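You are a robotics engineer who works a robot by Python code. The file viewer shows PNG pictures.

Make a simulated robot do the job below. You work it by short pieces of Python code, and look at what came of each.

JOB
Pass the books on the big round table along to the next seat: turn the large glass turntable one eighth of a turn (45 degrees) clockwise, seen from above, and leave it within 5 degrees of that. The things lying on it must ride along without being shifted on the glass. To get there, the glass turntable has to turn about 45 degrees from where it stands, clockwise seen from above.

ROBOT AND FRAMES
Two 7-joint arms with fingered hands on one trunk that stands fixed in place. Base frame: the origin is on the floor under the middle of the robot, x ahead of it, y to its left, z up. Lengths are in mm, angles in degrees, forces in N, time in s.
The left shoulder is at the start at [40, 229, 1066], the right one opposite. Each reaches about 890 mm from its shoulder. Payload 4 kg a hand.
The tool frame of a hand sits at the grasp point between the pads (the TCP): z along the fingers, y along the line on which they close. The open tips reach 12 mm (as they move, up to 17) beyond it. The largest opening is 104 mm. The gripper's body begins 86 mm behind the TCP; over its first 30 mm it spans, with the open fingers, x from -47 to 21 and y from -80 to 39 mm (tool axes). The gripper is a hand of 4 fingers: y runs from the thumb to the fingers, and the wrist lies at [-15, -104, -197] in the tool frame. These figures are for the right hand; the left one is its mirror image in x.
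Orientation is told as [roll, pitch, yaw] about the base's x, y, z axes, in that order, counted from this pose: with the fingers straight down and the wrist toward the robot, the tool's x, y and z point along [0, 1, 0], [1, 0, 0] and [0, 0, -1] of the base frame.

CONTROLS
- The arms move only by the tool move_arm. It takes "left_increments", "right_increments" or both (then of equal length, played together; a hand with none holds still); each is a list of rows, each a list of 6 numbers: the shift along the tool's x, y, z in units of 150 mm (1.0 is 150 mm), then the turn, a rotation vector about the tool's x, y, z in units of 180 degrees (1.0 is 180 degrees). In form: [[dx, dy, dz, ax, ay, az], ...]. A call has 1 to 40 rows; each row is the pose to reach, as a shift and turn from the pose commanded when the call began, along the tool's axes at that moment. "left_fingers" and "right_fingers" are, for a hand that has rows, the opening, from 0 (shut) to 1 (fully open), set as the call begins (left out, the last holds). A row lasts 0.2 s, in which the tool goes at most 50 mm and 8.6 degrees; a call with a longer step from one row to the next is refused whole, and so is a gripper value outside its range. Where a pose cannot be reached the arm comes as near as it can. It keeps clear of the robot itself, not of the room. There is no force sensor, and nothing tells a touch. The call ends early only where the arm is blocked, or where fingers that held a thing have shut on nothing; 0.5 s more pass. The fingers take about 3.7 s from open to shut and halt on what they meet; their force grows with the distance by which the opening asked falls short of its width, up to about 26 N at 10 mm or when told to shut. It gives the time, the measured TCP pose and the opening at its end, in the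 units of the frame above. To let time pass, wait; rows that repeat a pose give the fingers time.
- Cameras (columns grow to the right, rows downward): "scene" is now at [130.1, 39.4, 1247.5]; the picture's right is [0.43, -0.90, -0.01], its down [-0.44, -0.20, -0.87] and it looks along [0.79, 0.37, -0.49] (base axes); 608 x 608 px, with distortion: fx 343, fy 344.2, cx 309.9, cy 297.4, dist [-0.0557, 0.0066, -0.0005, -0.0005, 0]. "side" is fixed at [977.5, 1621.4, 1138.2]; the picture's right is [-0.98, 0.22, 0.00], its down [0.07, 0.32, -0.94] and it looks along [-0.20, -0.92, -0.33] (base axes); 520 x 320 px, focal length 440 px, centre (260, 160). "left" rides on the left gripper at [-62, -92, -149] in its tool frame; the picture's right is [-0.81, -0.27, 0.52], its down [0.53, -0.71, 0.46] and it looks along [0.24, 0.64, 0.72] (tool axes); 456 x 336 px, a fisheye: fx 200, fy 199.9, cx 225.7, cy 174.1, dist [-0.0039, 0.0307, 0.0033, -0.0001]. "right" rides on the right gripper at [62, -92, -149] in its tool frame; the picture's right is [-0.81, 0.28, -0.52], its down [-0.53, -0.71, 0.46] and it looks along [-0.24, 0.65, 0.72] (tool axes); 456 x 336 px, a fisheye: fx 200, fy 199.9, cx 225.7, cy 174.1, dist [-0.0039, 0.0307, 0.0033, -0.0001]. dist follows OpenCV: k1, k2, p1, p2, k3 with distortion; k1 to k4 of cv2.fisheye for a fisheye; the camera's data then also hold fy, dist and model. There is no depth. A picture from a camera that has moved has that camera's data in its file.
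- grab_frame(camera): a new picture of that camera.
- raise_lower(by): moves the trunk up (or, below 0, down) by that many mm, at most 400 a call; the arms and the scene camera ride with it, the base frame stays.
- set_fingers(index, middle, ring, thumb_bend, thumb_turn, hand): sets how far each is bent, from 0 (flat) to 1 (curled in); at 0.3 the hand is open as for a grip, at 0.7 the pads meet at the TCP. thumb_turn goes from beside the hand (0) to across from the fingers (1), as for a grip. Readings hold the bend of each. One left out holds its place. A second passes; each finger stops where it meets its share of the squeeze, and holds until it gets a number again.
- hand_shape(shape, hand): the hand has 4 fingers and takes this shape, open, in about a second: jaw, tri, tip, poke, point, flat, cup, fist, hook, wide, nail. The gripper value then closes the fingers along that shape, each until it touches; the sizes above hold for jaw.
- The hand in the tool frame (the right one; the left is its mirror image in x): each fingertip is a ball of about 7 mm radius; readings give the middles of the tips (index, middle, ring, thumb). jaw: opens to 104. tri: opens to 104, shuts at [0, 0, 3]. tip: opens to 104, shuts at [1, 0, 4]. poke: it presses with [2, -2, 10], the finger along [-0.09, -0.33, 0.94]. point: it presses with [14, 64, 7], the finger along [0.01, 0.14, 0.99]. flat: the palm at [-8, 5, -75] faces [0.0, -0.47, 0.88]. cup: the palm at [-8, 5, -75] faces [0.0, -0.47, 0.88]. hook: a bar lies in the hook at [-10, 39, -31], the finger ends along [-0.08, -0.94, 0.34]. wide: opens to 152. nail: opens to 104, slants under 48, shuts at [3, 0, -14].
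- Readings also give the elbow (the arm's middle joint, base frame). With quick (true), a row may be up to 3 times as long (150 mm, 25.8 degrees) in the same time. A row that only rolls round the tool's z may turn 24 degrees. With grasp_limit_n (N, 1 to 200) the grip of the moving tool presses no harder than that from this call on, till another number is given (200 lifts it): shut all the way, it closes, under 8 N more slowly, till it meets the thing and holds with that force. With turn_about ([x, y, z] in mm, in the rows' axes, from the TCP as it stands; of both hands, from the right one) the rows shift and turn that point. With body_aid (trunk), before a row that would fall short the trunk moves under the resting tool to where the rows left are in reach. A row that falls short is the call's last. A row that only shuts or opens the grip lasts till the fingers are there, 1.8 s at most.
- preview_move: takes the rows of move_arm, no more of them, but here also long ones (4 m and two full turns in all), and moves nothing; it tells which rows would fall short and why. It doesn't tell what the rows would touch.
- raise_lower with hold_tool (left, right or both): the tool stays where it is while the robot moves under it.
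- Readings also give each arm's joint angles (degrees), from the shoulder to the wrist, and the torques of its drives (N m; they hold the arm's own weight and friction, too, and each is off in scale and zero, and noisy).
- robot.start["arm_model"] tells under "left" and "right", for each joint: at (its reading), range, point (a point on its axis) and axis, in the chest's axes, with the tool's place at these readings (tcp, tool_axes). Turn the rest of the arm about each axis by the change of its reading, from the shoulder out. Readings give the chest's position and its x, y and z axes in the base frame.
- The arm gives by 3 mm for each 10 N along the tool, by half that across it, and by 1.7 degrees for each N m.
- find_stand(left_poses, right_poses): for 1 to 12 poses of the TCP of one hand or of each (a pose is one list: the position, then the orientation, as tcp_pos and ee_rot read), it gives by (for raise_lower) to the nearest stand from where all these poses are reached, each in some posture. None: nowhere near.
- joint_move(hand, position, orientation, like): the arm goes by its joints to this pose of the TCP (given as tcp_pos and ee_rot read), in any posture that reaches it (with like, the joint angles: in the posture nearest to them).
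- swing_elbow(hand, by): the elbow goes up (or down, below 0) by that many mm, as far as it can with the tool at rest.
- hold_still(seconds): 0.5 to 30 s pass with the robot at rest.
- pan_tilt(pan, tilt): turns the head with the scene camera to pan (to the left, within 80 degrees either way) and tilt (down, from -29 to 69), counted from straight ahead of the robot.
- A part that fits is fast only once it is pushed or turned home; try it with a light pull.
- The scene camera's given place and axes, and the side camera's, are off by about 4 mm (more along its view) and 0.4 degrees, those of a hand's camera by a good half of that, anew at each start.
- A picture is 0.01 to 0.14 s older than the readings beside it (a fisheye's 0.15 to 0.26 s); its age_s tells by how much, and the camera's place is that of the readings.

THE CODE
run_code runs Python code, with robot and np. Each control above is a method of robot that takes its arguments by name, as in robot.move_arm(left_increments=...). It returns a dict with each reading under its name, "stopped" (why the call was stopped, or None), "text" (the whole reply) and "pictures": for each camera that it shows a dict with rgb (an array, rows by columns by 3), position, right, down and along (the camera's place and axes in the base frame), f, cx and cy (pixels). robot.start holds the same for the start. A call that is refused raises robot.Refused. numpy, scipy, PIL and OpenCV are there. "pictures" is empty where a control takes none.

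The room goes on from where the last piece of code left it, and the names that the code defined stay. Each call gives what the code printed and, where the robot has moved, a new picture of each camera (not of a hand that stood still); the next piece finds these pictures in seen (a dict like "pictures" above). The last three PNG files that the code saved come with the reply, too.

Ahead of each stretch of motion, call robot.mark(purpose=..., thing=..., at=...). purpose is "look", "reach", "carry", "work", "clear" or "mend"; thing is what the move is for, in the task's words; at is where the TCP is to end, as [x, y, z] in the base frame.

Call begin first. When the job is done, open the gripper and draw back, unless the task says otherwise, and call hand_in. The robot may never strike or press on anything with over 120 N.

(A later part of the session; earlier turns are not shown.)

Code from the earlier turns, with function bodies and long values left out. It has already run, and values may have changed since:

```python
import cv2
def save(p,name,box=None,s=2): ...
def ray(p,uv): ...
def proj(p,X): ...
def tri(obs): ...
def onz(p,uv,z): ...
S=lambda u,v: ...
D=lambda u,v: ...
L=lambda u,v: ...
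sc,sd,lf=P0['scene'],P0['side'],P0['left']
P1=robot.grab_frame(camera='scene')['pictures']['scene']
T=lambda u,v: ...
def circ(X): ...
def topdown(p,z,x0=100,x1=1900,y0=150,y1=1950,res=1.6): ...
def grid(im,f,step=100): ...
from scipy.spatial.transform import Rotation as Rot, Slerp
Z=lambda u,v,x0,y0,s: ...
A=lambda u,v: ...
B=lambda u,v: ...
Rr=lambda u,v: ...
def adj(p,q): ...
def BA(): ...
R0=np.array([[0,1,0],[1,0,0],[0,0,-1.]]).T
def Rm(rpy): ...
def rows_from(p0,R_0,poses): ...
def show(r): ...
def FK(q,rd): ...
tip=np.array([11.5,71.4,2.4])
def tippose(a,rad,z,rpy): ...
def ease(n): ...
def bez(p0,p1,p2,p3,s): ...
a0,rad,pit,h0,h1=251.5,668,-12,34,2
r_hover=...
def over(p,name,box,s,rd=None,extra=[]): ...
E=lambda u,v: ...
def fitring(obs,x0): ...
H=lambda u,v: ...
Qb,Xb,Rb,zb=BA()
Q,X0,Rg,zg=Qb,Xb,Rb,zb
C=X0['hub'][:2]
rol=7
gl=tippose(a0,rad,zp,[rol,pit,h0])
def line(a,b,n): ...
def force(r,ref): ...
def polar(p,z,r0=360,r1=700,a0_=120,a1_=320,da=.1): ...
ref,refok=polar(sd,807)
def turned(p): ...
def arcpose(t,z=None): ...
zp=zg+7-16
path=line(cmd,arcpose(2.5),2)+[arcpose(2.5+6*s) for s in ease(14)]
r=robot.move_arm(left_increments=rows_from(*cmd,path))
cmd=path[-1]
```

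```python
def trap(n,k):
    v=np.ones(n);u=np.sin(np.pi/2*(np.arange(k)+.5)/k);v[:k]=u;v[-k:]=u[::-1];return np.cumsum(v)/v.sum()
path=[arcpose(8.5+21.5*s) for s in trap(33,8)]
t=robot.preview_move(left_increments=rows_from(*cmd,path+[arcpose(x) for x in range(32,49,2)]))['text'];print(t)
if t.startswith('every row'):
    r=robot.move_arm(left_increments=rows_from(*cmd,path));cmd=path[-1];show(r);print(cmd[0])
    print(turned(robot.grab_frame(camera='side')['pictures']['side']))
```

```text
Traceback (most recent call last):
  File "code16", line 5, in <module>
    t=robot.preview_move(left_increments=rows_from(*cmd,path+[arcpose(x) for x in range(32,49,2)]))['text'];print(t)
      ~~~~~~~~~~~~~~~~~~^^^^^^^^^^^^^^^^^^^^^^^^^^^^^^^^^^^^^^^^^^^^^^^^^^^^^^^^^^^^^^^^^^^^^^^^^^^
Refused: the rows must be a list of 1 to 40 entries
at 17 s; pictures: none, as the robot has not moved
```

```python
t=robot.preview_move(left_increments=rows_from(*cmd,path+[arcpose(x) for x in range(33,49,3)]))['text'];print(t)
if t.startswith('every row'):
    r=robot.move_arm(left_increments=rows_from(*cmd,path));cmd=path[-1];show(r);print(cmd[0])
    print(turned(robot.grab_frame(camera='side')['pictures']['side']))
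```

```text
every row is in reach
left fingertips at the last pose, as now bent (base frame): [[440.0, 814.0, 792.0], [443.0, 840.0, 793.0], [438.0, 854.0, 799.0], [314.0, 708.0, 840.0]]
stopped None
clock 24.6
left_tcp_pos [492.2, 633.1, 787.1]
left_ee_rot [6.8, -13.8, 12.1]
left_bend [0.23, 0.21, 0.22, 0.09, 0.0]
left_fingertips [[-8.3, 69.3, -2.8], [11.1, 73.5, 2.4], [29.4, 69.7, -4.9], [-108.0, -42.6, -87.6]]
left_joint angles [2.1, 101.0, -32.5, 96.9, 37.6, -17.9, 64.3]
left_joint torques [1.15, 11.82, 1.93, 1.29, 0.07, -1.1, 0.12]
left_elbow [61.2, 567.9, 1116.9]
chest position [12.3, -2.5, 1065.2]
right_tcp_pos [504.3, 29.7, 948.8]
tips [[559.4, 638.7, 805.4], [559.9, 659.2, 803.6], [550.4, 674.8, 811.8], [459.1, 505.7, 849.0]]
[488.1 635.  776.9]
(np.float32(0.8817229), 26.0)
at 25 s; pictures: scene, left, side
```

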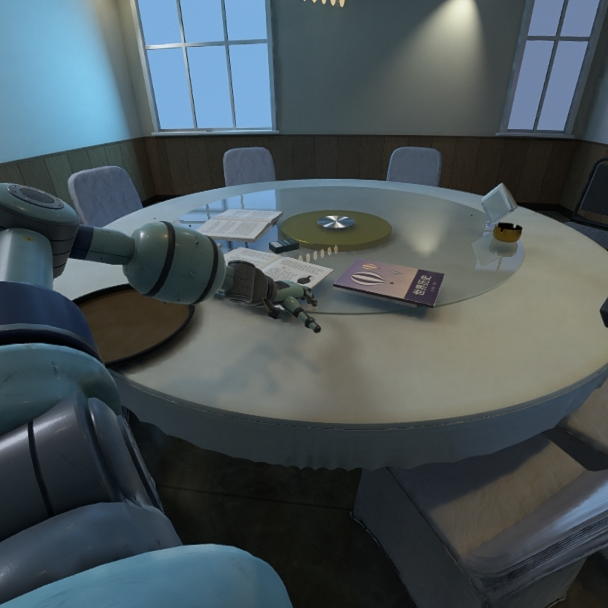

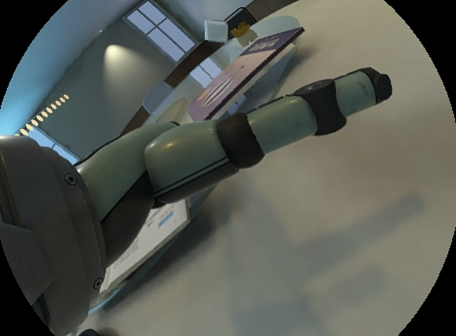

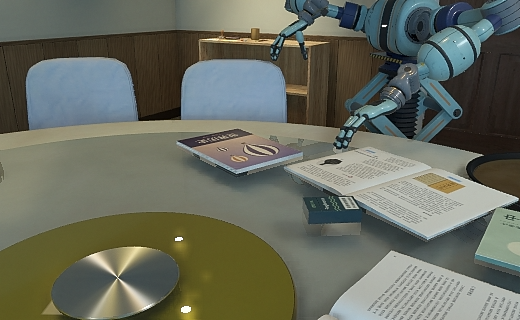

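```python
P3=dict(seen)
for k in P3:P3[k]['cam']=k
Xs=dict(X0)
def rotX(t):
    M=Rot.from_euler('z',-t,degrees=True).as_matrix();c=np.r_[C,0];return {k:c+M@(v-c) for k,v in Xs.items()}
X0=rotX(26.0)
over(P3['left'],'a.png',(80,10,340,320),4,r)
over(P3['side'],'b.png',(160,90,520,270),4,r)
over(P3['scene'],'c.png',(180,170,540,350),4,r)
```

```text
at 25 s; pictures: a.png, b.png, c.png
```

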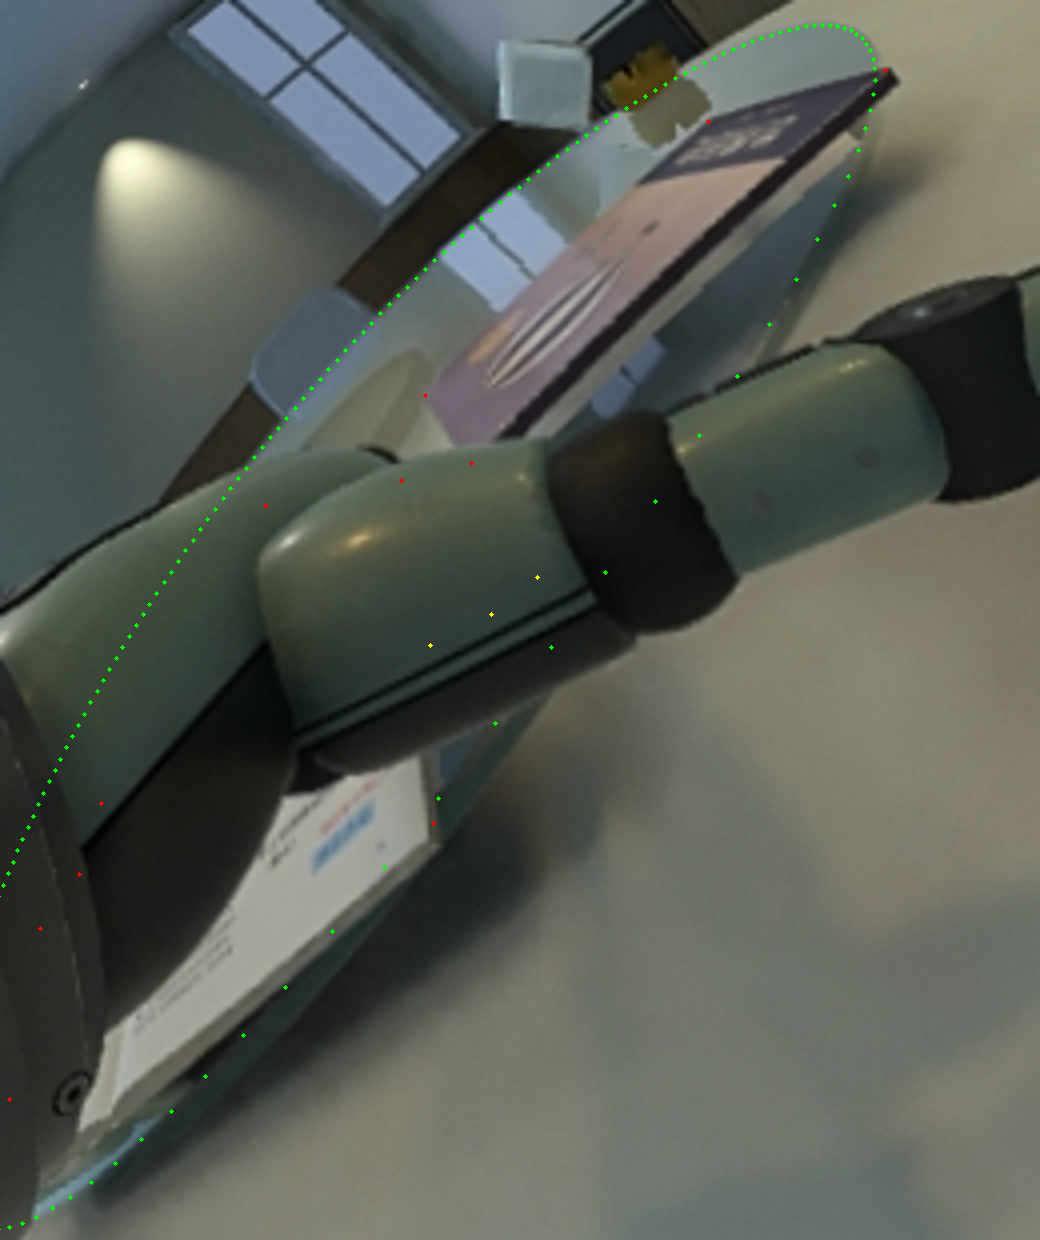

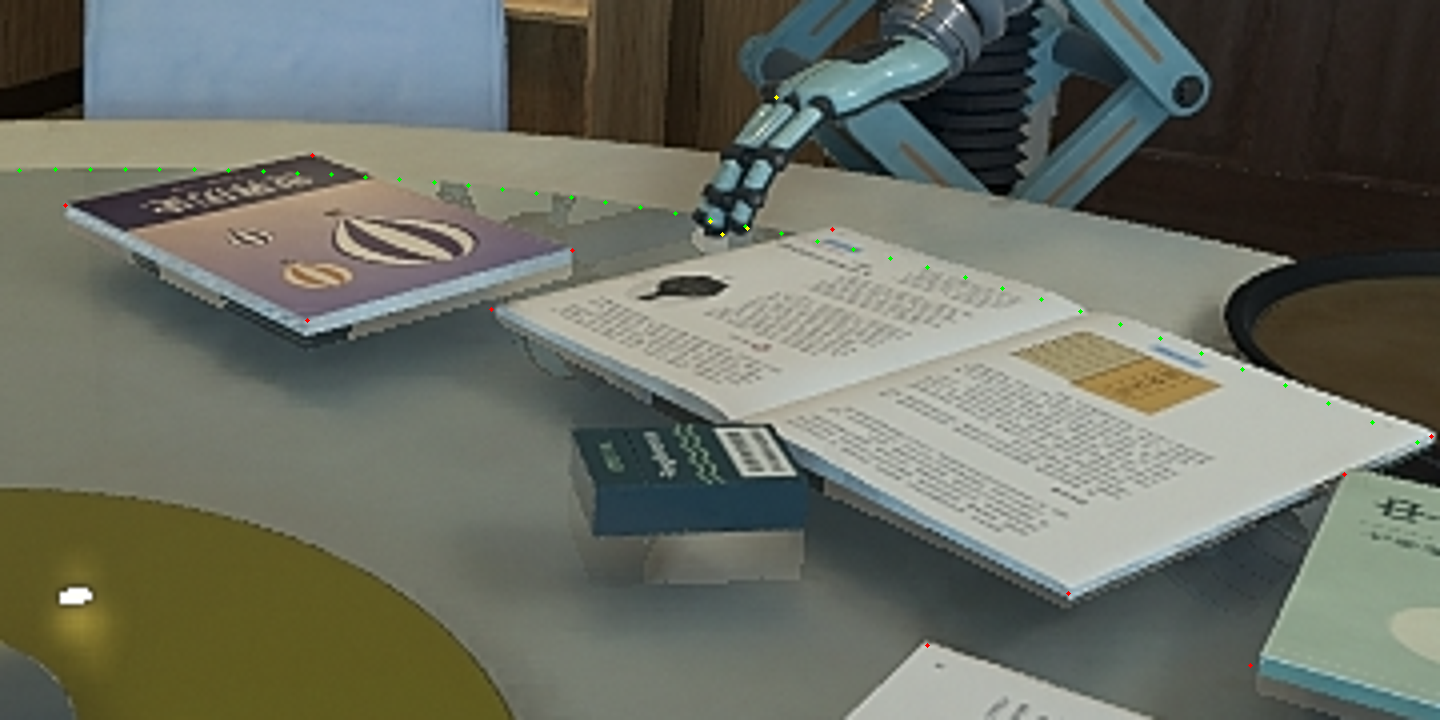

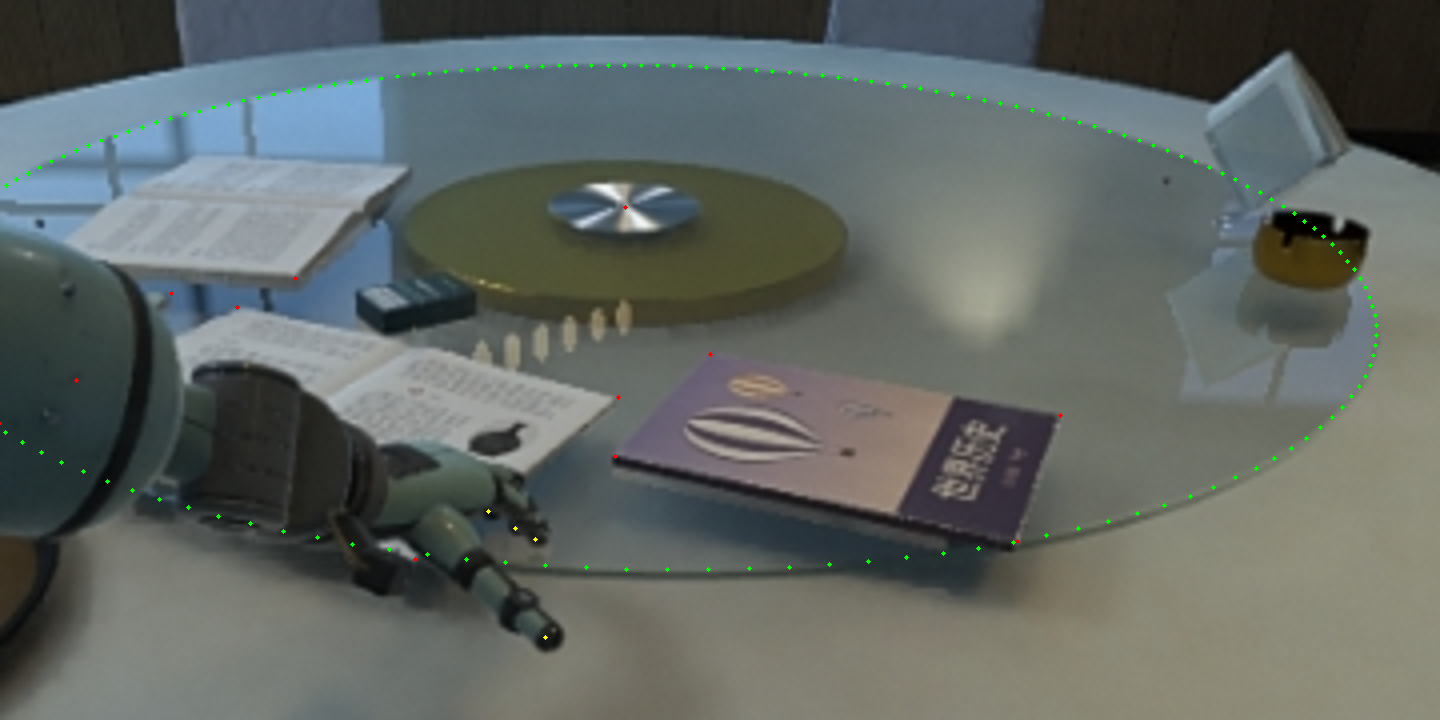

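```python
zp2=zg+7-20
def arc2(t,z=None): return tippose(230.5-t,rad,zp2 if z is None else z,[rol,pit,22-t])
g2=arc2(0)
sl=Slerp([0,1],Rot.from_matrix([cmd[1],g2[1]]))
hop=[]
for s,dz in [(0,7),(0,18),(.08,30),(.3,38),(.6,40),(.87,37),(.98,29),(1,19),(1,10),(1,3),(1,0)]:
    hop.append((cmd[0]+(g2[0]-cmd[0])*s+[0,0,dz],sl(s).as_matrix()))
t=robot.preview_move(left_increments=rows_from(*cmd,hop+[arc2(x) for x in range(1,26)]))['text'];print(t)
if t.startswith('every row'):
    robot.mark(purpose="mend",thing="glass turntable",at=g2[0].round().tolist())
    r=robot.move_arm(left_increments=rows_from(*cmd,hop));cmd=hop[-1];show(r);print(cmd[0])
    sc_,ang=turned(robot.grab_frame(camera='side')['pictures']['side']);print(sc_,ang)
    if r['stopped'] is None and abs(ang-26)<1.5:
        d=45-ang+0.7
        path=[arc2(d*s) for s in trap(40,8)]
        robot.mark(purpose="work",thing="glass turntable",at=path[-1][0].round().tolist())
        r=robot.move_arm(left_increments=rows_from(*cmd,path));cmd=path[-1];show(r);print(cmd[0])
        print(turned(robot.grab_frame(camera='side')['pictures']['side']))
```

```text
every row is in reach
left fingertips at the last pose, as now bent (base frame): [[448.0, 796.0, 789.0], [453.0, 816.0, 788.0], [449.0, 833.0, 795.0], [317.0, 694.0, 836.0]]
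stopped None
clock 27.5
left_tcp_pos [572.7, 546.4, 786.8]
left_ee_rot [6.9, -15.2, 21.4]
left_bend [0.22, 0.23, 0.22, 0.09, 0.0]
left_fingertips [[-7.3, 68.7, -2.5], [14.3, 72.3, 1.9], [28.4, 71.4, -3.7], [-108.0, -42.6, -87.6]]
left_joint angles [-53.0, 111.0, 22.4, 99.2, 28.1, -39.1, 91.8]
left_joint torques [2.33, 3.59, 1.07, 0.42, 1.26, -0.56, 0.13]
left_elbow [164.4, 548.9, 1124.0]
chest position [13.2, -1.1, 1065.7]
right_tcp_pos [504.1, 28.8, 948.8]
tips [[636.8, 563.4, 806.4], [632.4, 585.3, 805.6], [625.0, 596.7, 812.4], [559.3, 414.7, 847.0]]
[568.7 551.9 772.9]
0.87738365 25.6
stopped stopped in row 16 (left hand): the arm was blocked; the commanded pose is now the measured one
clock 31.2
left_tcp_pos [520.8, 592.5, 774.6]
left_ee_rot [8.5, -18.2, 12.4]
left_bend [0.15, 0.17, 0.23, 0.09, 0.0]
left_fingertips [[-13.7, 77.6, -7.4], [14.8, 80.5, -2.4], [29.2, 69.9, -4.4], [-108.0, -42.6, -87.6]]
left_joint angles [-12.9, 91.5, -11.5, 100.7, 23.1, -29.2, 70.1]
left_joint torques [-7.31, 3.24, -6.22, 0.41, 2.3, -1.98, -0.21]
left_elbow [68.9, 574.0, 1062.2]
chest position [11.0, -1.9, 1066.1]
right_tcp_pos [506.9, 29.1, 947.6]
tips [[594.3, 593.7, 803.9], [591.0, 622.6, 804.1], [576.9, 633.7, 804.7], [485.4, 462.1, 828.4]]
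[408.4 752.4 772.9]
(np.float32(0.86149555), 30.1)
at 31 s; pictures: scene, right, left, side
```

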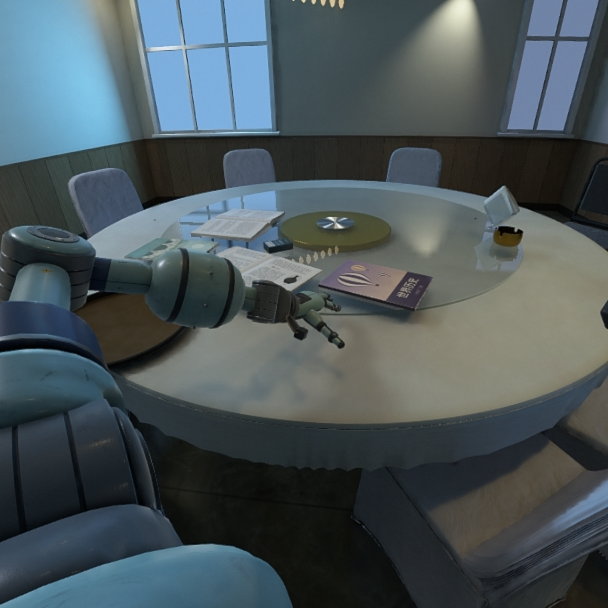

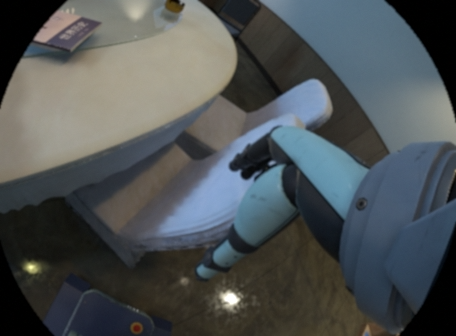

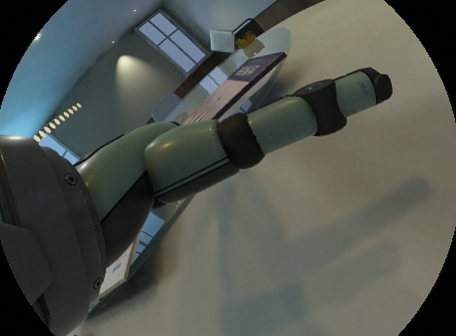

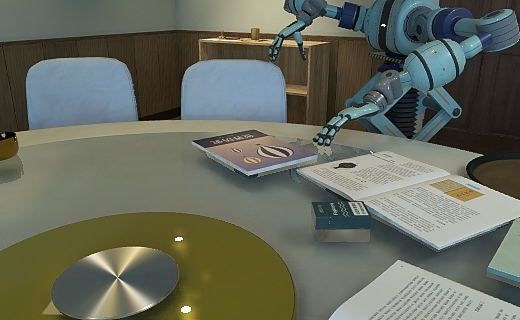

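```python
print(r['text'])
r_blk=r
print(robot.preview_move(left_increments=[[0,0,0,0,0,0]])['text'])
P4={k:robot.grab_frame(camera=k)['pictures'][k] for k in ('scene','side','left')}
for k in P4:P4[k]['cam']=k
print(turned(P4['side']))
print('cam',P4['left']['position'],np.array(r['left_tcp_pos'])+Rm(r['left_ee_rot'])@[-62,-92,-149])
X0=rotX(30.1)
over(P4['left'],'a.png',(80,10,340,320),4,r)
over(P4['side'],'b.png',(160,60,520,290),4,r)
over(P4['scene'],'c.png',(40,170,540,380),3,r)
def grav_cols(rd):
    tcp,Rt,Ps,As=FK(rd['left_joint angles'],rd)
    cols=[]
    for pt,n in [((Ps[1]+Ps[3])/2,3),((Ps[3]+Ps[5])/2,5),(Ps[5]*.55+tcp*.45,7)]:
        c=np.cross(As,(pt-Ps)/1000)@[0,0,9.81];c[n:]=0;cols.append(c)
    return np.array(cols).T
G=np.vstack([grav_cols(robot.start),grav_cols(r_hover)]);tq=np.r_[robot.start['left_joint torques'],r_hover['left_joint torques']]
mass=np.linalg.lstsq(G,tq,rcond=None)[0];print(mass,G@mass-tq)
def force2(rd):
    tcp,Rt,Ps,As=FK(rd['left_joint angles'],rd);J=np.cross(As,(tcp+Rt@tip-Ps)/1000);d=np.array(rd['left_joint torques'])-grav_cols(rd)@mass
    F=-np.linalg.lstsq(J,d,rcond=None)[0];return F,J@F+d
print(force2(r))
for q,tt in [([45.4,41.0,-30.7,78.5,12.3,-70.6,43.2],[9.23,3.24,3.31,2.9,1.29,-1.0,-0.1]),([2.1,101.0,-32.5,96.9,37.6,-17.9,64.3],[1.15,11.82,1.93,1.29,0.07,-1.1,0.12]),([-53.0,111.0,22.4,99.2,28.1,-39.1,91.8],[2.33,3.59,1.07,0.42,1.26,-0.56,0.13])]:
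    print(force2({**r,'left_joint angles':q,'left_joint torques':tt}))
```

```text
clock: 31.2
left_tcp_pos: [520.8, 592.5, 774.6]
left_ee_rot: [8.5, -18.2, 12.4]
left_opening: 158.0
left_shape: fingers
left_bend: [0.15, 0.17, 0.23, 0.09, 0.0]
left_fingertips: [[-13.7, 77.6, -7.4], [14.8, 80.5, -2.4], [29.2, 69.9, -4.4], [-108.0, -42.6, -87.6]]
left_joint angles: [-12.9, 91.5, -11.5, 100.7, 23.1, -29.2, 70.1]
left_joint torques: [-7.31, 3.24, -6.22, 0.41, 2.3, -1.98, -0.21]
left_elbow: [68.9, 574.0, 1062.2]
right_tcp_pos: [506.9, 29.1, 947.6]
right_ee_rot: [0.1, 0.1, 0.0]
right_opening: 103.4
right_shape: jaw
right_bend: [0.3, 0.3, 0.3, 0.3, 0.97]
right_fingertips: [[5.7, 58.7, 2.6], [-10.6, 58.6, 4.2], [-27.7, 58.8, -0.1], [0.0, -58.8, 1.7]]
right_joint angles: [104.3, 16.7, -91.2, 108.1, -113.5, 89.6, -88.3]
right_joint torques: [21.89, 0.45, 9.8, -1.29, -0.61, 0.11, -0.02]
right_elbow: [370.4, -299.8, 1151.1]
left joints allow a turn about the tool's z of: [10.0, -110.0]
trunk travel left (down, up): [-272.0, 235.0]
chest position: [11.0, -1.9, 1066.1]
chest axes: [[1.0, 0.0003, -0.0095], [-0.0003, 1.0, 0.0026], [0.0095, -0.0026, 1.0]]
head pan, tilt: [52.0, 29.9]
stopped in row 16 (left hand): the arm was blocked; the commanded pose is now the measured one
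every row is in reach
left fingertips at the last pose, as now bent (base frame): [[583.0, 604.0, 787.0], [579.0, 634.0, 785.0], [564.0, 645.0, 786.0], [478.0, 471.0, 821.0]]
(np.float32(0.86211723), 29.700000000000003)
cam [412.  481.9 876.2] [411.2 483.1 877.2]
[2.9 1.8 1.5] [ 1.2 -0.9 -1.  -2.3  0.4  0.2  0.   1.1 -0.3 -0.6 -1.6  0.4  0.3 -0.1]
(array([-4. , -1.7, 31.9]), array([-0.4, -0.4,  0.7,  0.2, -0.6, -0.8, -0.1]))
(array([5. , 3.2, 9.9]), array([-0.4, -0.1,  0.4,  0.2, -0.4,  0.3, -0.1]))
(array([7.2, 3. , 9.8]), array([-0.5,  0.1,  0.5,  0.2, -0.8, -0.6,  0.2]))
(array([ 1.4, -1.3, 16.1]), array([-0.7, -0.4,  0.9,  0.1, -0.7, -0.5,  0.1]))
at 31 s; pictures: scene, side, a.png, b.png, c.png
```

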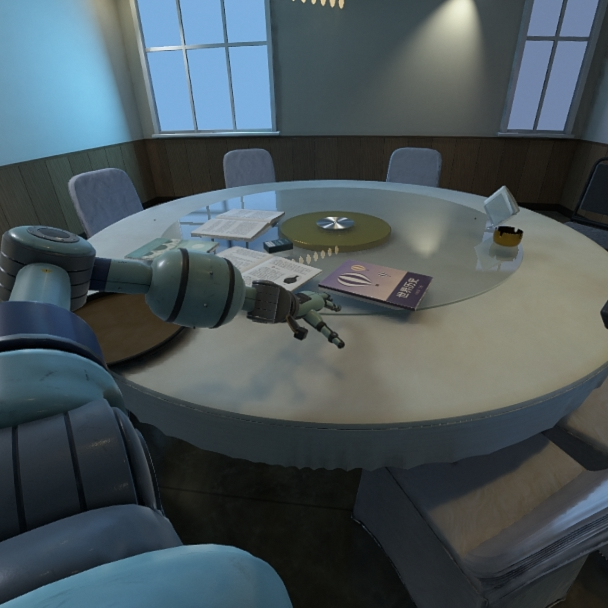

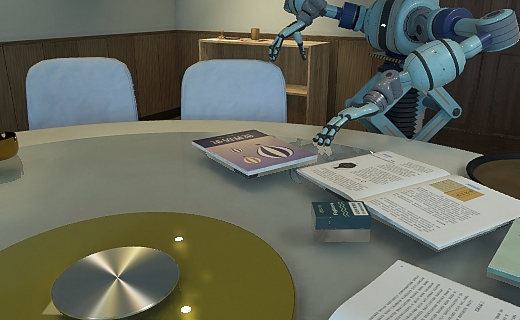

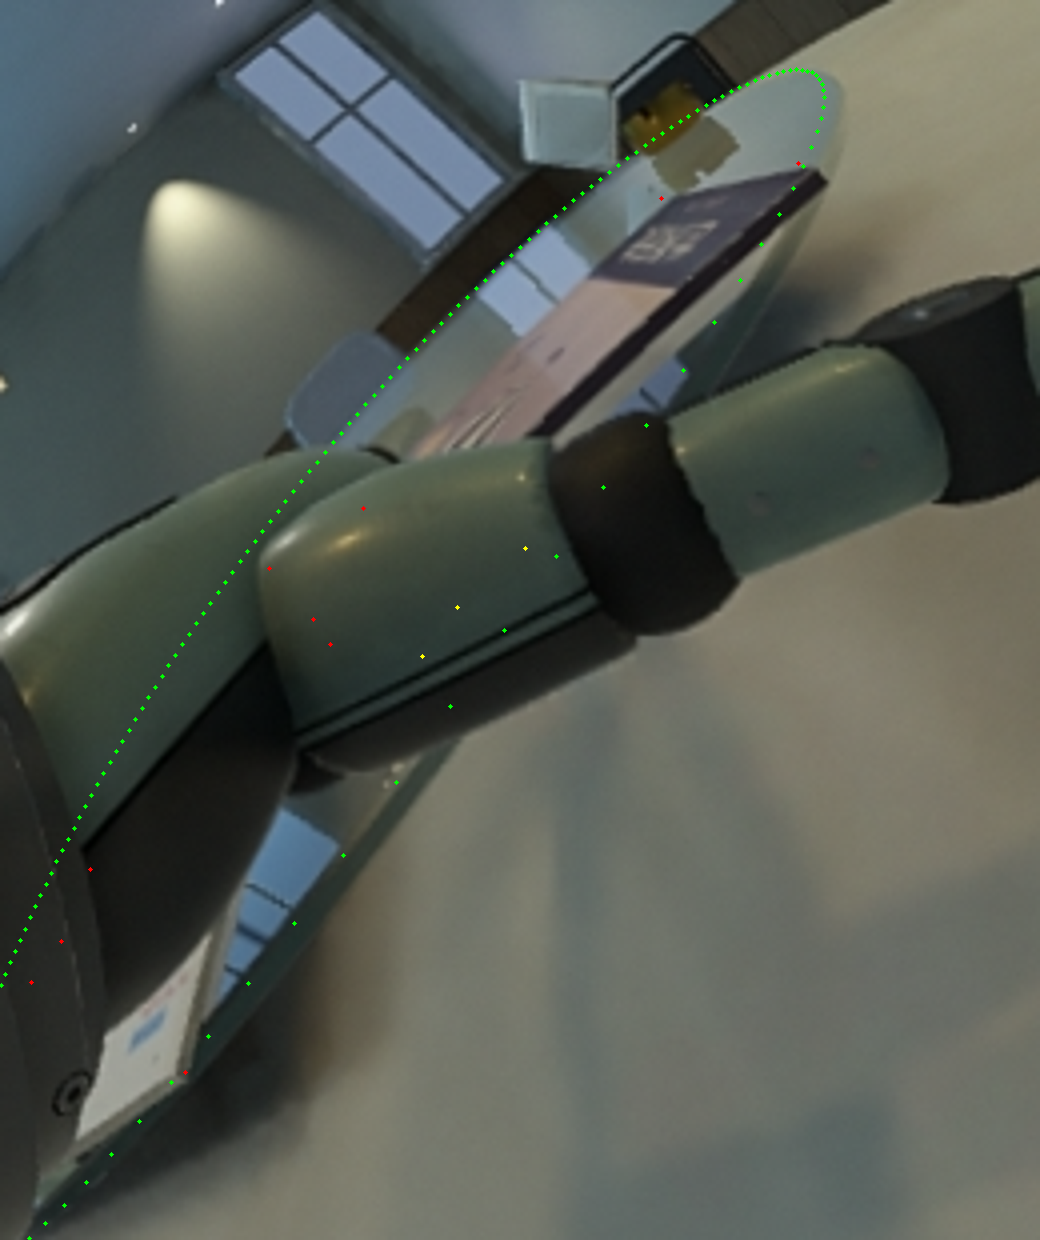

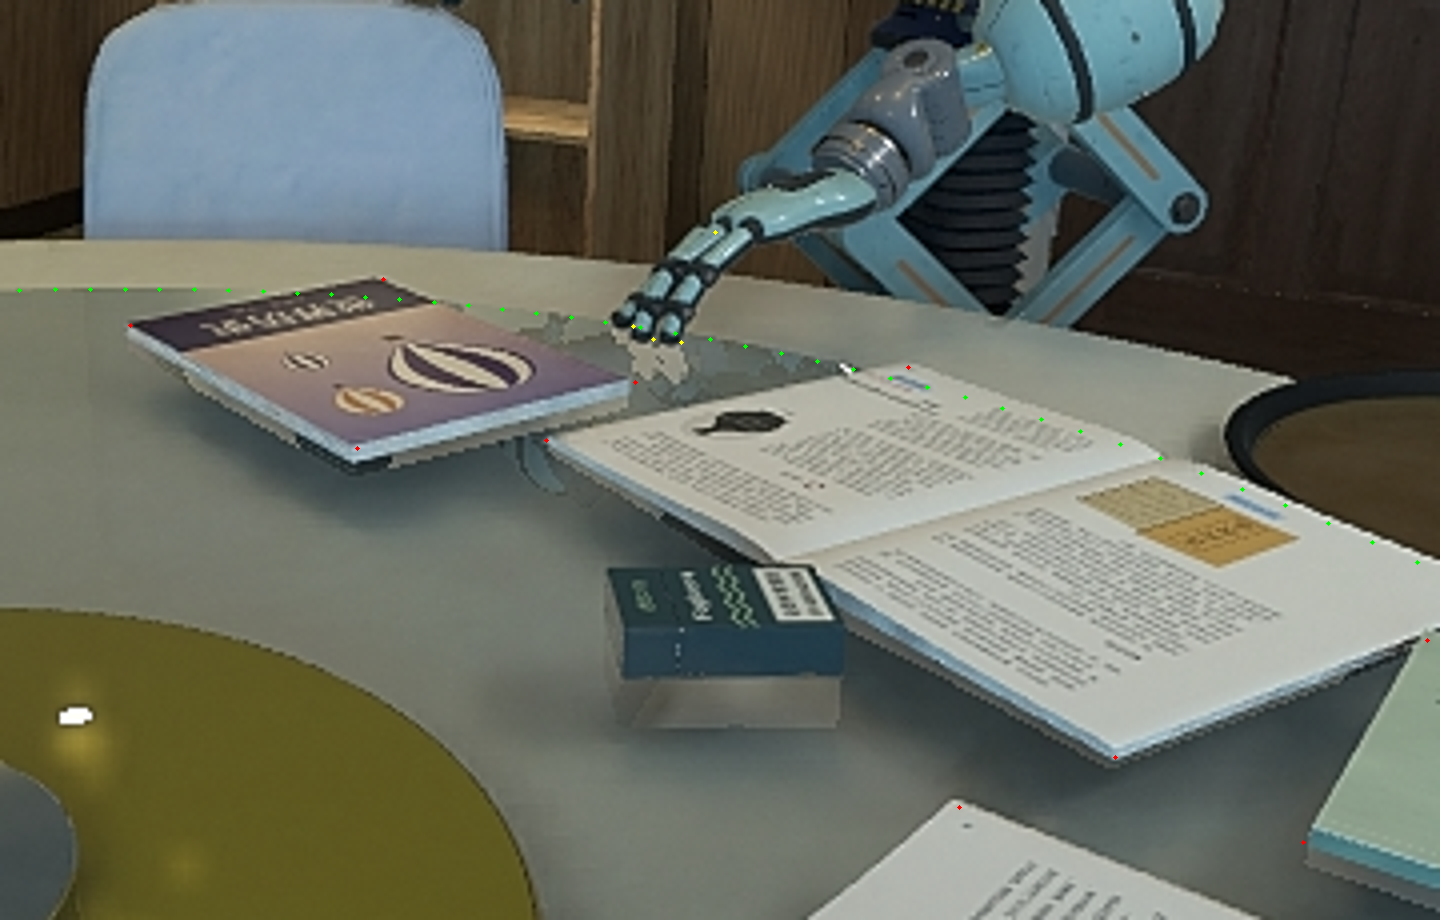

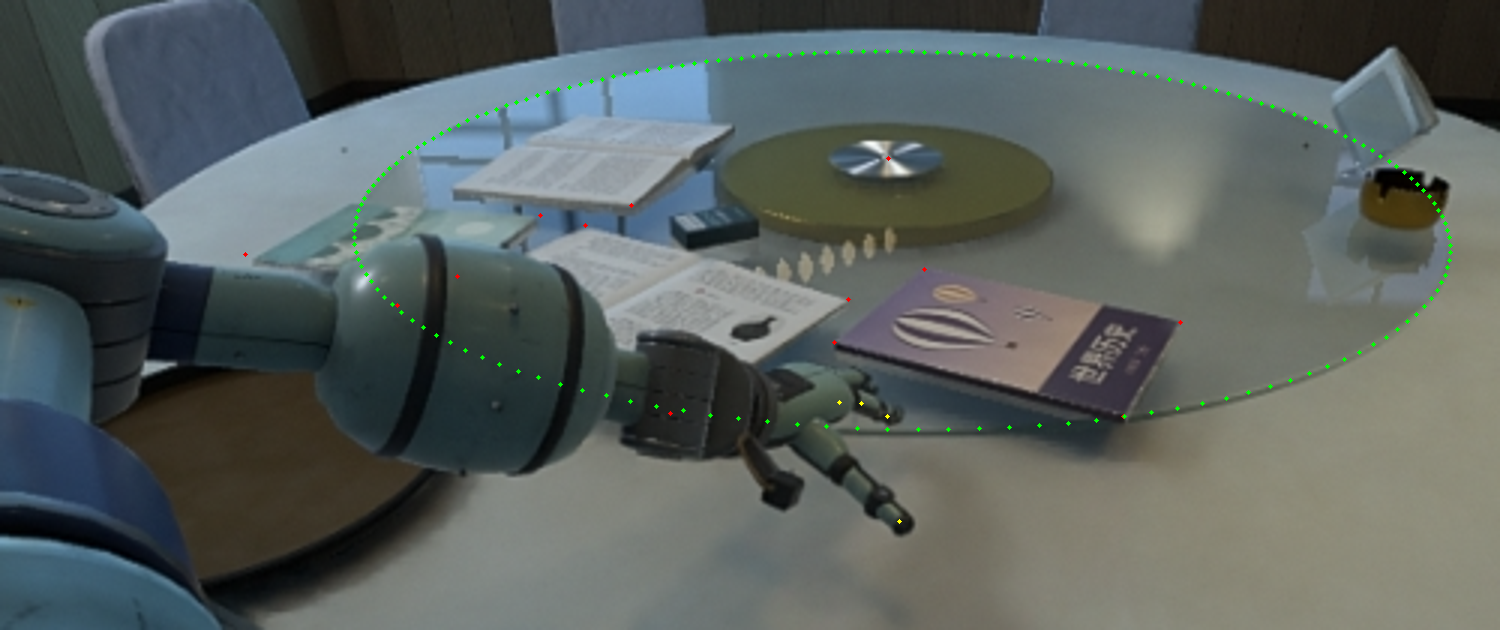

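```python
import re,ast
def ptips(row):
    t=robot.preview_move(left_increments=[row])['text']
    m=re.search(r'\(base frame\): (\[\[.*\]\])',t)
    return (np.array(ast.literal_eval(m.group(1))) if m else None),t.split('\n')[0]
def getcmd(tips):
    base,_=ptips([0]*6);ax=[]
    for i in range(3):
        e=np.zeros(6);e[i]=1.0
        a,ta=ptips(list(e));b,tb=ptips(list(-e));print(ta[:50],'|',tb[:50])
        ax.append((a-b).mean(0)/300)
    U,_,Vt=np.linalg.svd(np.array(ax).T);R=U@Vt
    p=base-np.array(tips)@R.T
    return p,R
p,R=getcmd(r['left_fingertips'])
print(p,Rot.from_matrix(R@R0.T).as_euler('xyz',degrees=True))
for i in (12,13,14,15,16): print(i+1,path[i][0],Rot.from_matrix(path[i][1]@R0.T).as_euler('xyz',degrees=True))
print(FK(r['left_joint angles'],r)[0],Rot.from_matrix(FK(r['left_joint angles'],r)[1]@R0.T).as_euler('xyz',degrees=True))
print(FK(r_hover['left_joint angles'],r_hover)[0],r_hover['left_tcp_pos'],Rot.from_matrix(FK(r_hover['left_joint angles'],r_hover)[1]@R0.T).as_euler('xyz',degrees=True))
```

```text
every row is in reach | every row is in reach
every row is in reach | every row is in reach
every row is in reach | every row is in reach
[[508.1 599.6 761.7]
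 [508.3 600.9 760.2]
 [507.7 601.1 760.2]
 [506.2 600.7 761.6]] [  7.5 -14.9  14.5]
13 [514.2 605.1 772.9] [  7.  -12.   16.1]
14 [509.1 610.6 772.9] [  7.  -12.   15.5]
15 [504.  616.3 772.9] [  7.  -12.   14.9]
16 [499.1 621.9 772.9] [  7.  -12.   14.3]
17 [494.1 627.6 772.9] [  7.  -12.   13.7]
[510.3 593.3 781.7] [  8.3 -19.   12.5]
[777.5 422.  822.9] [788.3, 420.7, 812.3] [  4.8 -12.7  34.1]
at 31 s; pictures: scene, side
```

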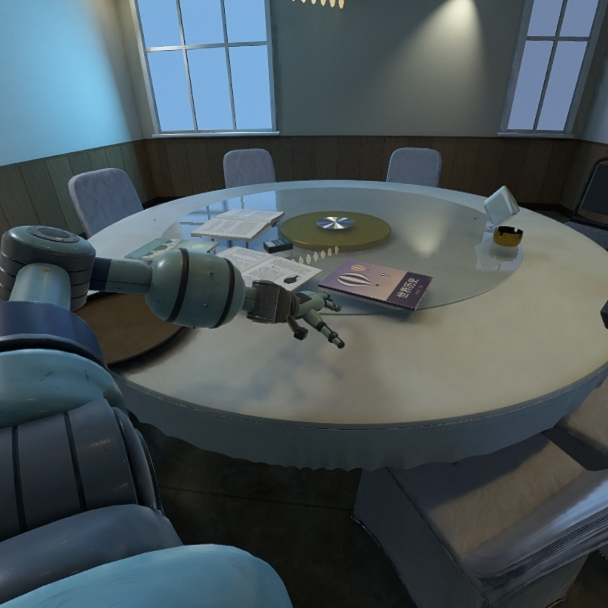

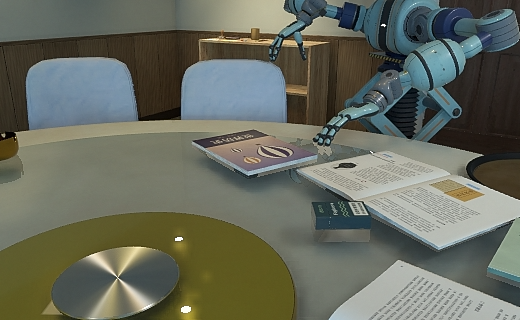

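```python
cmd=(p.mean(0),R)
g3=tippose(225.8,668,zg+7-8,[rol,pit,15])
robot.mark(purpose="mend",thing="glass turntable",at=g3[0].round().tolist())
r=robot.move_arm(left_increments=rows_from(*cmd,line(cmd,g3,5)));cmd=g3;show(r);print(cmd[0],force2(r)[0])
if r['stopped'] is None:
    r=robot.swing_elbow(hand='left',by=-150);show(r);print(force2(r)[0]);print(r['text'].split('\n')[-3:])
print(turned(robot.grab_frame(camera='side')['pictures']['side']))
p,R=getcmd(r['left_fingertips']);print(p,Rot.from_matrix(R@R0.T).as_euler('xyz',degrees=True))
```

```text
stopped None
clock 32.9
left_tcp_pos [524.9, 596.2, 790.4]
left_ee_rot [7.1, -12.7, 14.7]
left_bend [0.22, 0.23, 0.26, 0.08, 0.0]
left_fingertips [[-24.6, 68.1, -1.8], [16.6, 70.6, 3.4], [28.9, 66.6, -2.2], [-108.0, -42.6, -87.6]]
left_joint angles [-0.4, 87.9, -14.5, 99.2, 43.0, -37.5, 48.7]
left_joint torques [3.8, 13.17, 4.87, 2.02, 0.38, -0.92, -0.05]
left_elbow [69.9, 571.8, 1048.8]
chest position [13.9, -1.5, 1065.8]
right_tcp_pos [505.5, 31.2, 949.7]
tips [[595.7, 589.3, 804.1], [587.5, 630.1, 804.6], [579.3, 639.8, 810.7], [499.0, 467.4, 852.8]]
[523.8 596.1 784.9] [11.7  4.1  3.9]
stopped None
clock 34.6
left_tcp_pos [523.3, 599.4, 791.9]
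left_ee_rot [7.1, -13.2, 15.3]
left_bend [0.23, 0.24, 0.26, 0.08, 0.01]
left_fingertips [[-20.4, 67.4, -1.0], [13.0, 69.6, 2.8], [28.9, 66.6, -2.2], [-108.0, -42.6, -87.6]]
left_joint angles [2.2, 50.9, 19.1, 99.6, 36.1, -64.0, 9.7]
left_joint torques [3.83, 11.69, 3.97, 4.15, -0.03, -1.39, 0.01]
left_elbow [78.0, 503.7, 859.6]
chest position [13.7, -1.5, 1066.2]
right_tcp_pos [505.3, 31.2, 949.6]
tips [[592.3, 597.2, 805.8], [585.4, 630.1, 806.7], [577.1, 643.6, 812.7], [498.2, 470.2, 853.8]]
[11.9  4.6  4.4]
['chest position: [13.7, -1.5, 1066.2]', 'chest axes: [[0.9999, 0.0002, -0.0127], [-0.0002, 1.0, 0.0007], [0.0127, -0.0007, 0.9999]]', 'head pan, tilt: [52.1, 29.9]']
(np.float32(0.8614859), 30.5)
every row is in reach | every row is in reach
every row is in reach | every row is in reach
every row is in reach | every row is in reach
[[522.7 595.5 784.6]
 [522.4 596.5 784.8]
 [522.5 596.  784.7]
 [522.5 596.6 784.6]] [  7.  -11.9  15. ]
at 35 s; pictures: scene, right, left, side
```

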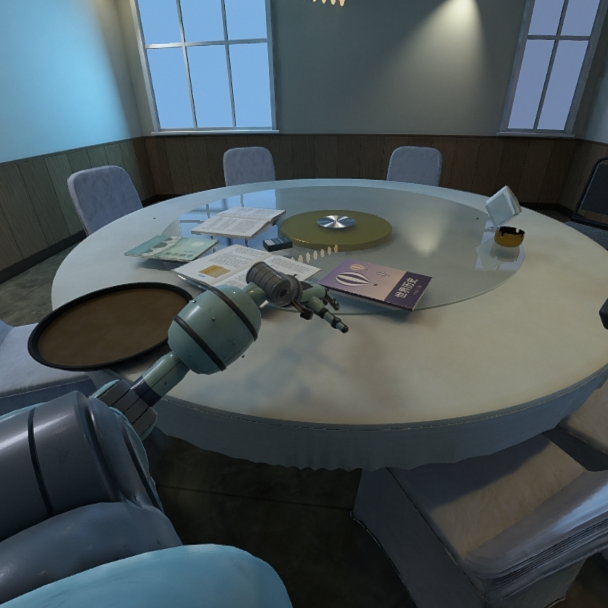

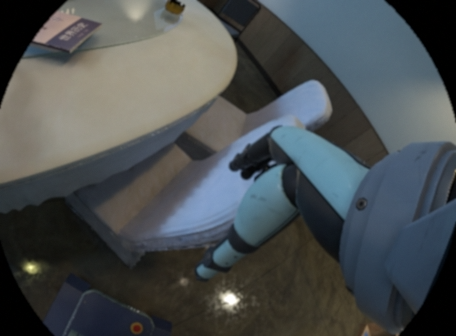

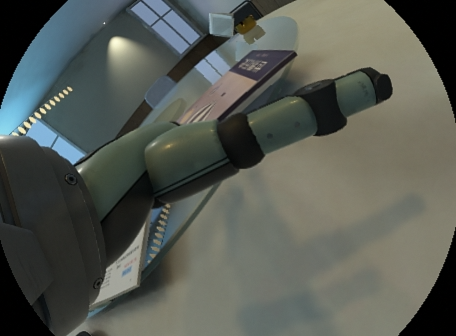

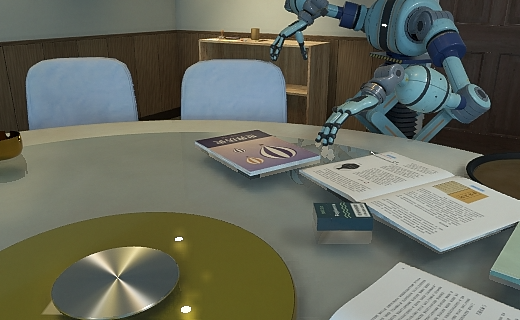

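```python
def arc3(t,z=None): return tippose(225.8-t,668,zg+7-15 if z is None else z,[rol,pit,15-t])
path=line(cmd,arc3(0),2)+[arc3(15*s) for s in trap(34,8)]
t=robot.preview_move(left_increments=rows_from(*cmd,path))['text'];print(t)
if t.startswith('every row'):
    robot.mark(purpose="work",thing="glass turntable",at=path[-1][0].round().tolist())
    r=robot.move_arm(left_increments=rows_from(*cmd,path));cmd=path[-1];show(r);print(cmd[0],force2(r)[0])
    print(turned(robot.grab_frame(camera='side')['pictures']['side']))
```

```text
every row is in reach
left fingertips at the last pose, as now bent (base frame): [[475.0, 730.0, 790.0], [477.0, 764.0, 791.0], [473.0, 779.0, 797.0], [352.0, 633.0, 842.0]]
stopped None
clock 42.0
left_tcp_pos [409.1, 752.8, 790.2]
left_ee_rot [7.6, -14.1, 0.0]
left_bend [0.22, 0.24, 0.26, 0.08, 0.01]
left_fingertips [[-21.0, 68.2, -1.5], [11.7, 70.4, 3.4], [28.9, 66.6, -2.2], [-108.0, -42.6, -87.6]]
left_joint angles [-12.5, 56.5, 45.8, 73.8, 77.1, -60.9, -44.8]
left_joint torques [-1.89, 11.74, 1.91, 2.72, -1.56, -1.63, -0.06]
left_elbow [24.6, 525.6, 892.6]
chest position [13.1, -1.0, 1067.1]
right_tcp_pos [504.5, 29.3, 949.9]
tips [[475.6, 731.8, 805.6], [477.8, 764.8, 805.6], [472.2, 781.2, 812.2], [350.1, 634.2, 850.2]]
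[410.3 750.7 777.9] [ 7.6  3.8 10.5]
(np.float32(0.79303795), 45.300000000000004)
at 42 s; pictures: scene, left, side
```

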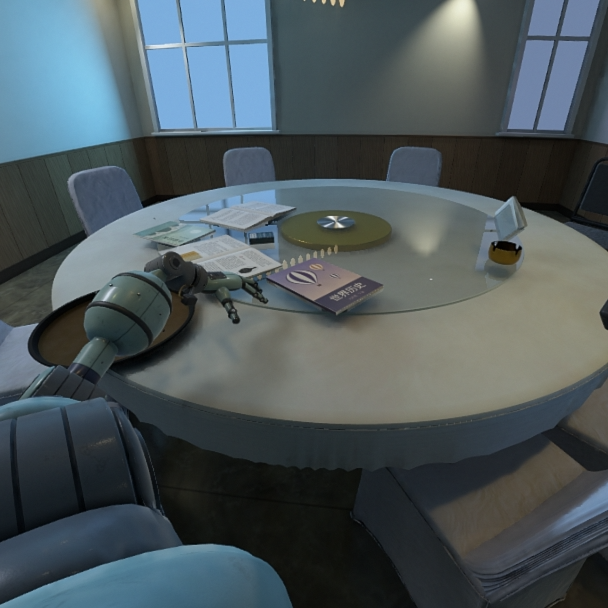

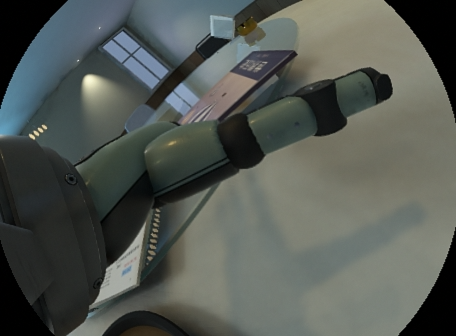

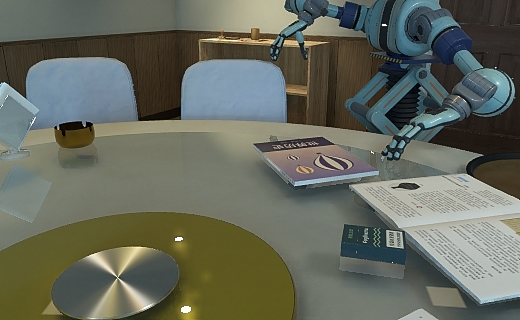

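```python
P5=dict(seen)
for k in P5:P5[k]['cam']=k
end=np.array([310,640,930.])
sl=Slerp([0,1],Rot.from_matrix([cmd[1],Rm([3,-12,15])]))
up=cmd[0]+[0,0,24]
path=[(cmd[0]+[0,0,dz],cmd[1]) for dz in (4,12,24)]+[(bez(up,up+[0,0,70],end+[40,45,-20],end,s),sl(s*s).as_matrix()) for s in (.09,.21,.35,.5,.65,.79,.9,.97,1)]
t=robot.preview_move(left_increments=rows_from(*cmd,path))['text'];print(t)
if t.startswith('every row'):
    robot.mark(purpose="clear",thing="glass turntable",at=end.tolist())
    r=robot.move_arm(left_increments=rows_from(*cmd,path));cmd=path[-1];show(r)
P6={k:robot.grab_frame(camera=k)['pictures'][k] for k in ('scene','side','left')}
for k in P6:P6[k]['cam']=k
sc_,ang=turned(P6['side']);print(sc_,ang)
s1=adj(P1,Q['scene'])
Xs['ashtray']=onz(s1,A(1092,88),800);Xs['stand']=onz(s1,A(953,40),803);Xs['box']=onz(s1,A(182,361),800)
X0=rotX(ang)
over(P6['side'],'a.png',(0,60,520,320),3)
over(P6['scene'],'b.png',(20,160,540,380),3)
over(P5['scene'],'c.png',(20,160,540,380),3)
```

```text
every row is in reach
left fingertips at the last pose, as now bent (base frame): [[379.0, 637.0, 945.0], [373.0, 669.0, 942.0], [364.0, 684.0, 947.0], [281.0, 516.0, 1002.0]]
stopped None
clock 44.9
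left_tcp_pos [308.2, 641.7, 929.4]
left_ee_rot [2.9, -11.9, 15.2]
left_bend [0.27, 0.29, 0.26, 0.08, 0.01]
left_fingertips [[-28.9, 59.6, 0.1], [16.5, 61.3, 4.4], [30.0, 66.7, -2.4], [-108.0, -42.6, -87.6]]
left_joint angles [-23.9, 48.2, 74.0, 117.0, 65.0, -89.8, -5.5]
left_joint torques [0.83, 14.62, 6.46, 4.57, -0.06, 0.76, 0.06]
left_elbow [-34.4, 503.0, 870.9]
chest position [14.1, 1.1, 1066.4]
right_tcp_pos [506.6, 29.4, 948.5]
tips [[372.4, 629.2, 940.2], [362.4, 673.7, 938.6], [362.6, 687.4, 947.0], [281.1, 518.0, 1000.9]]
0.8101441 45.400000000000006
at 45 s; pictures: scene, left, side, a.png, b.png, c.png
```

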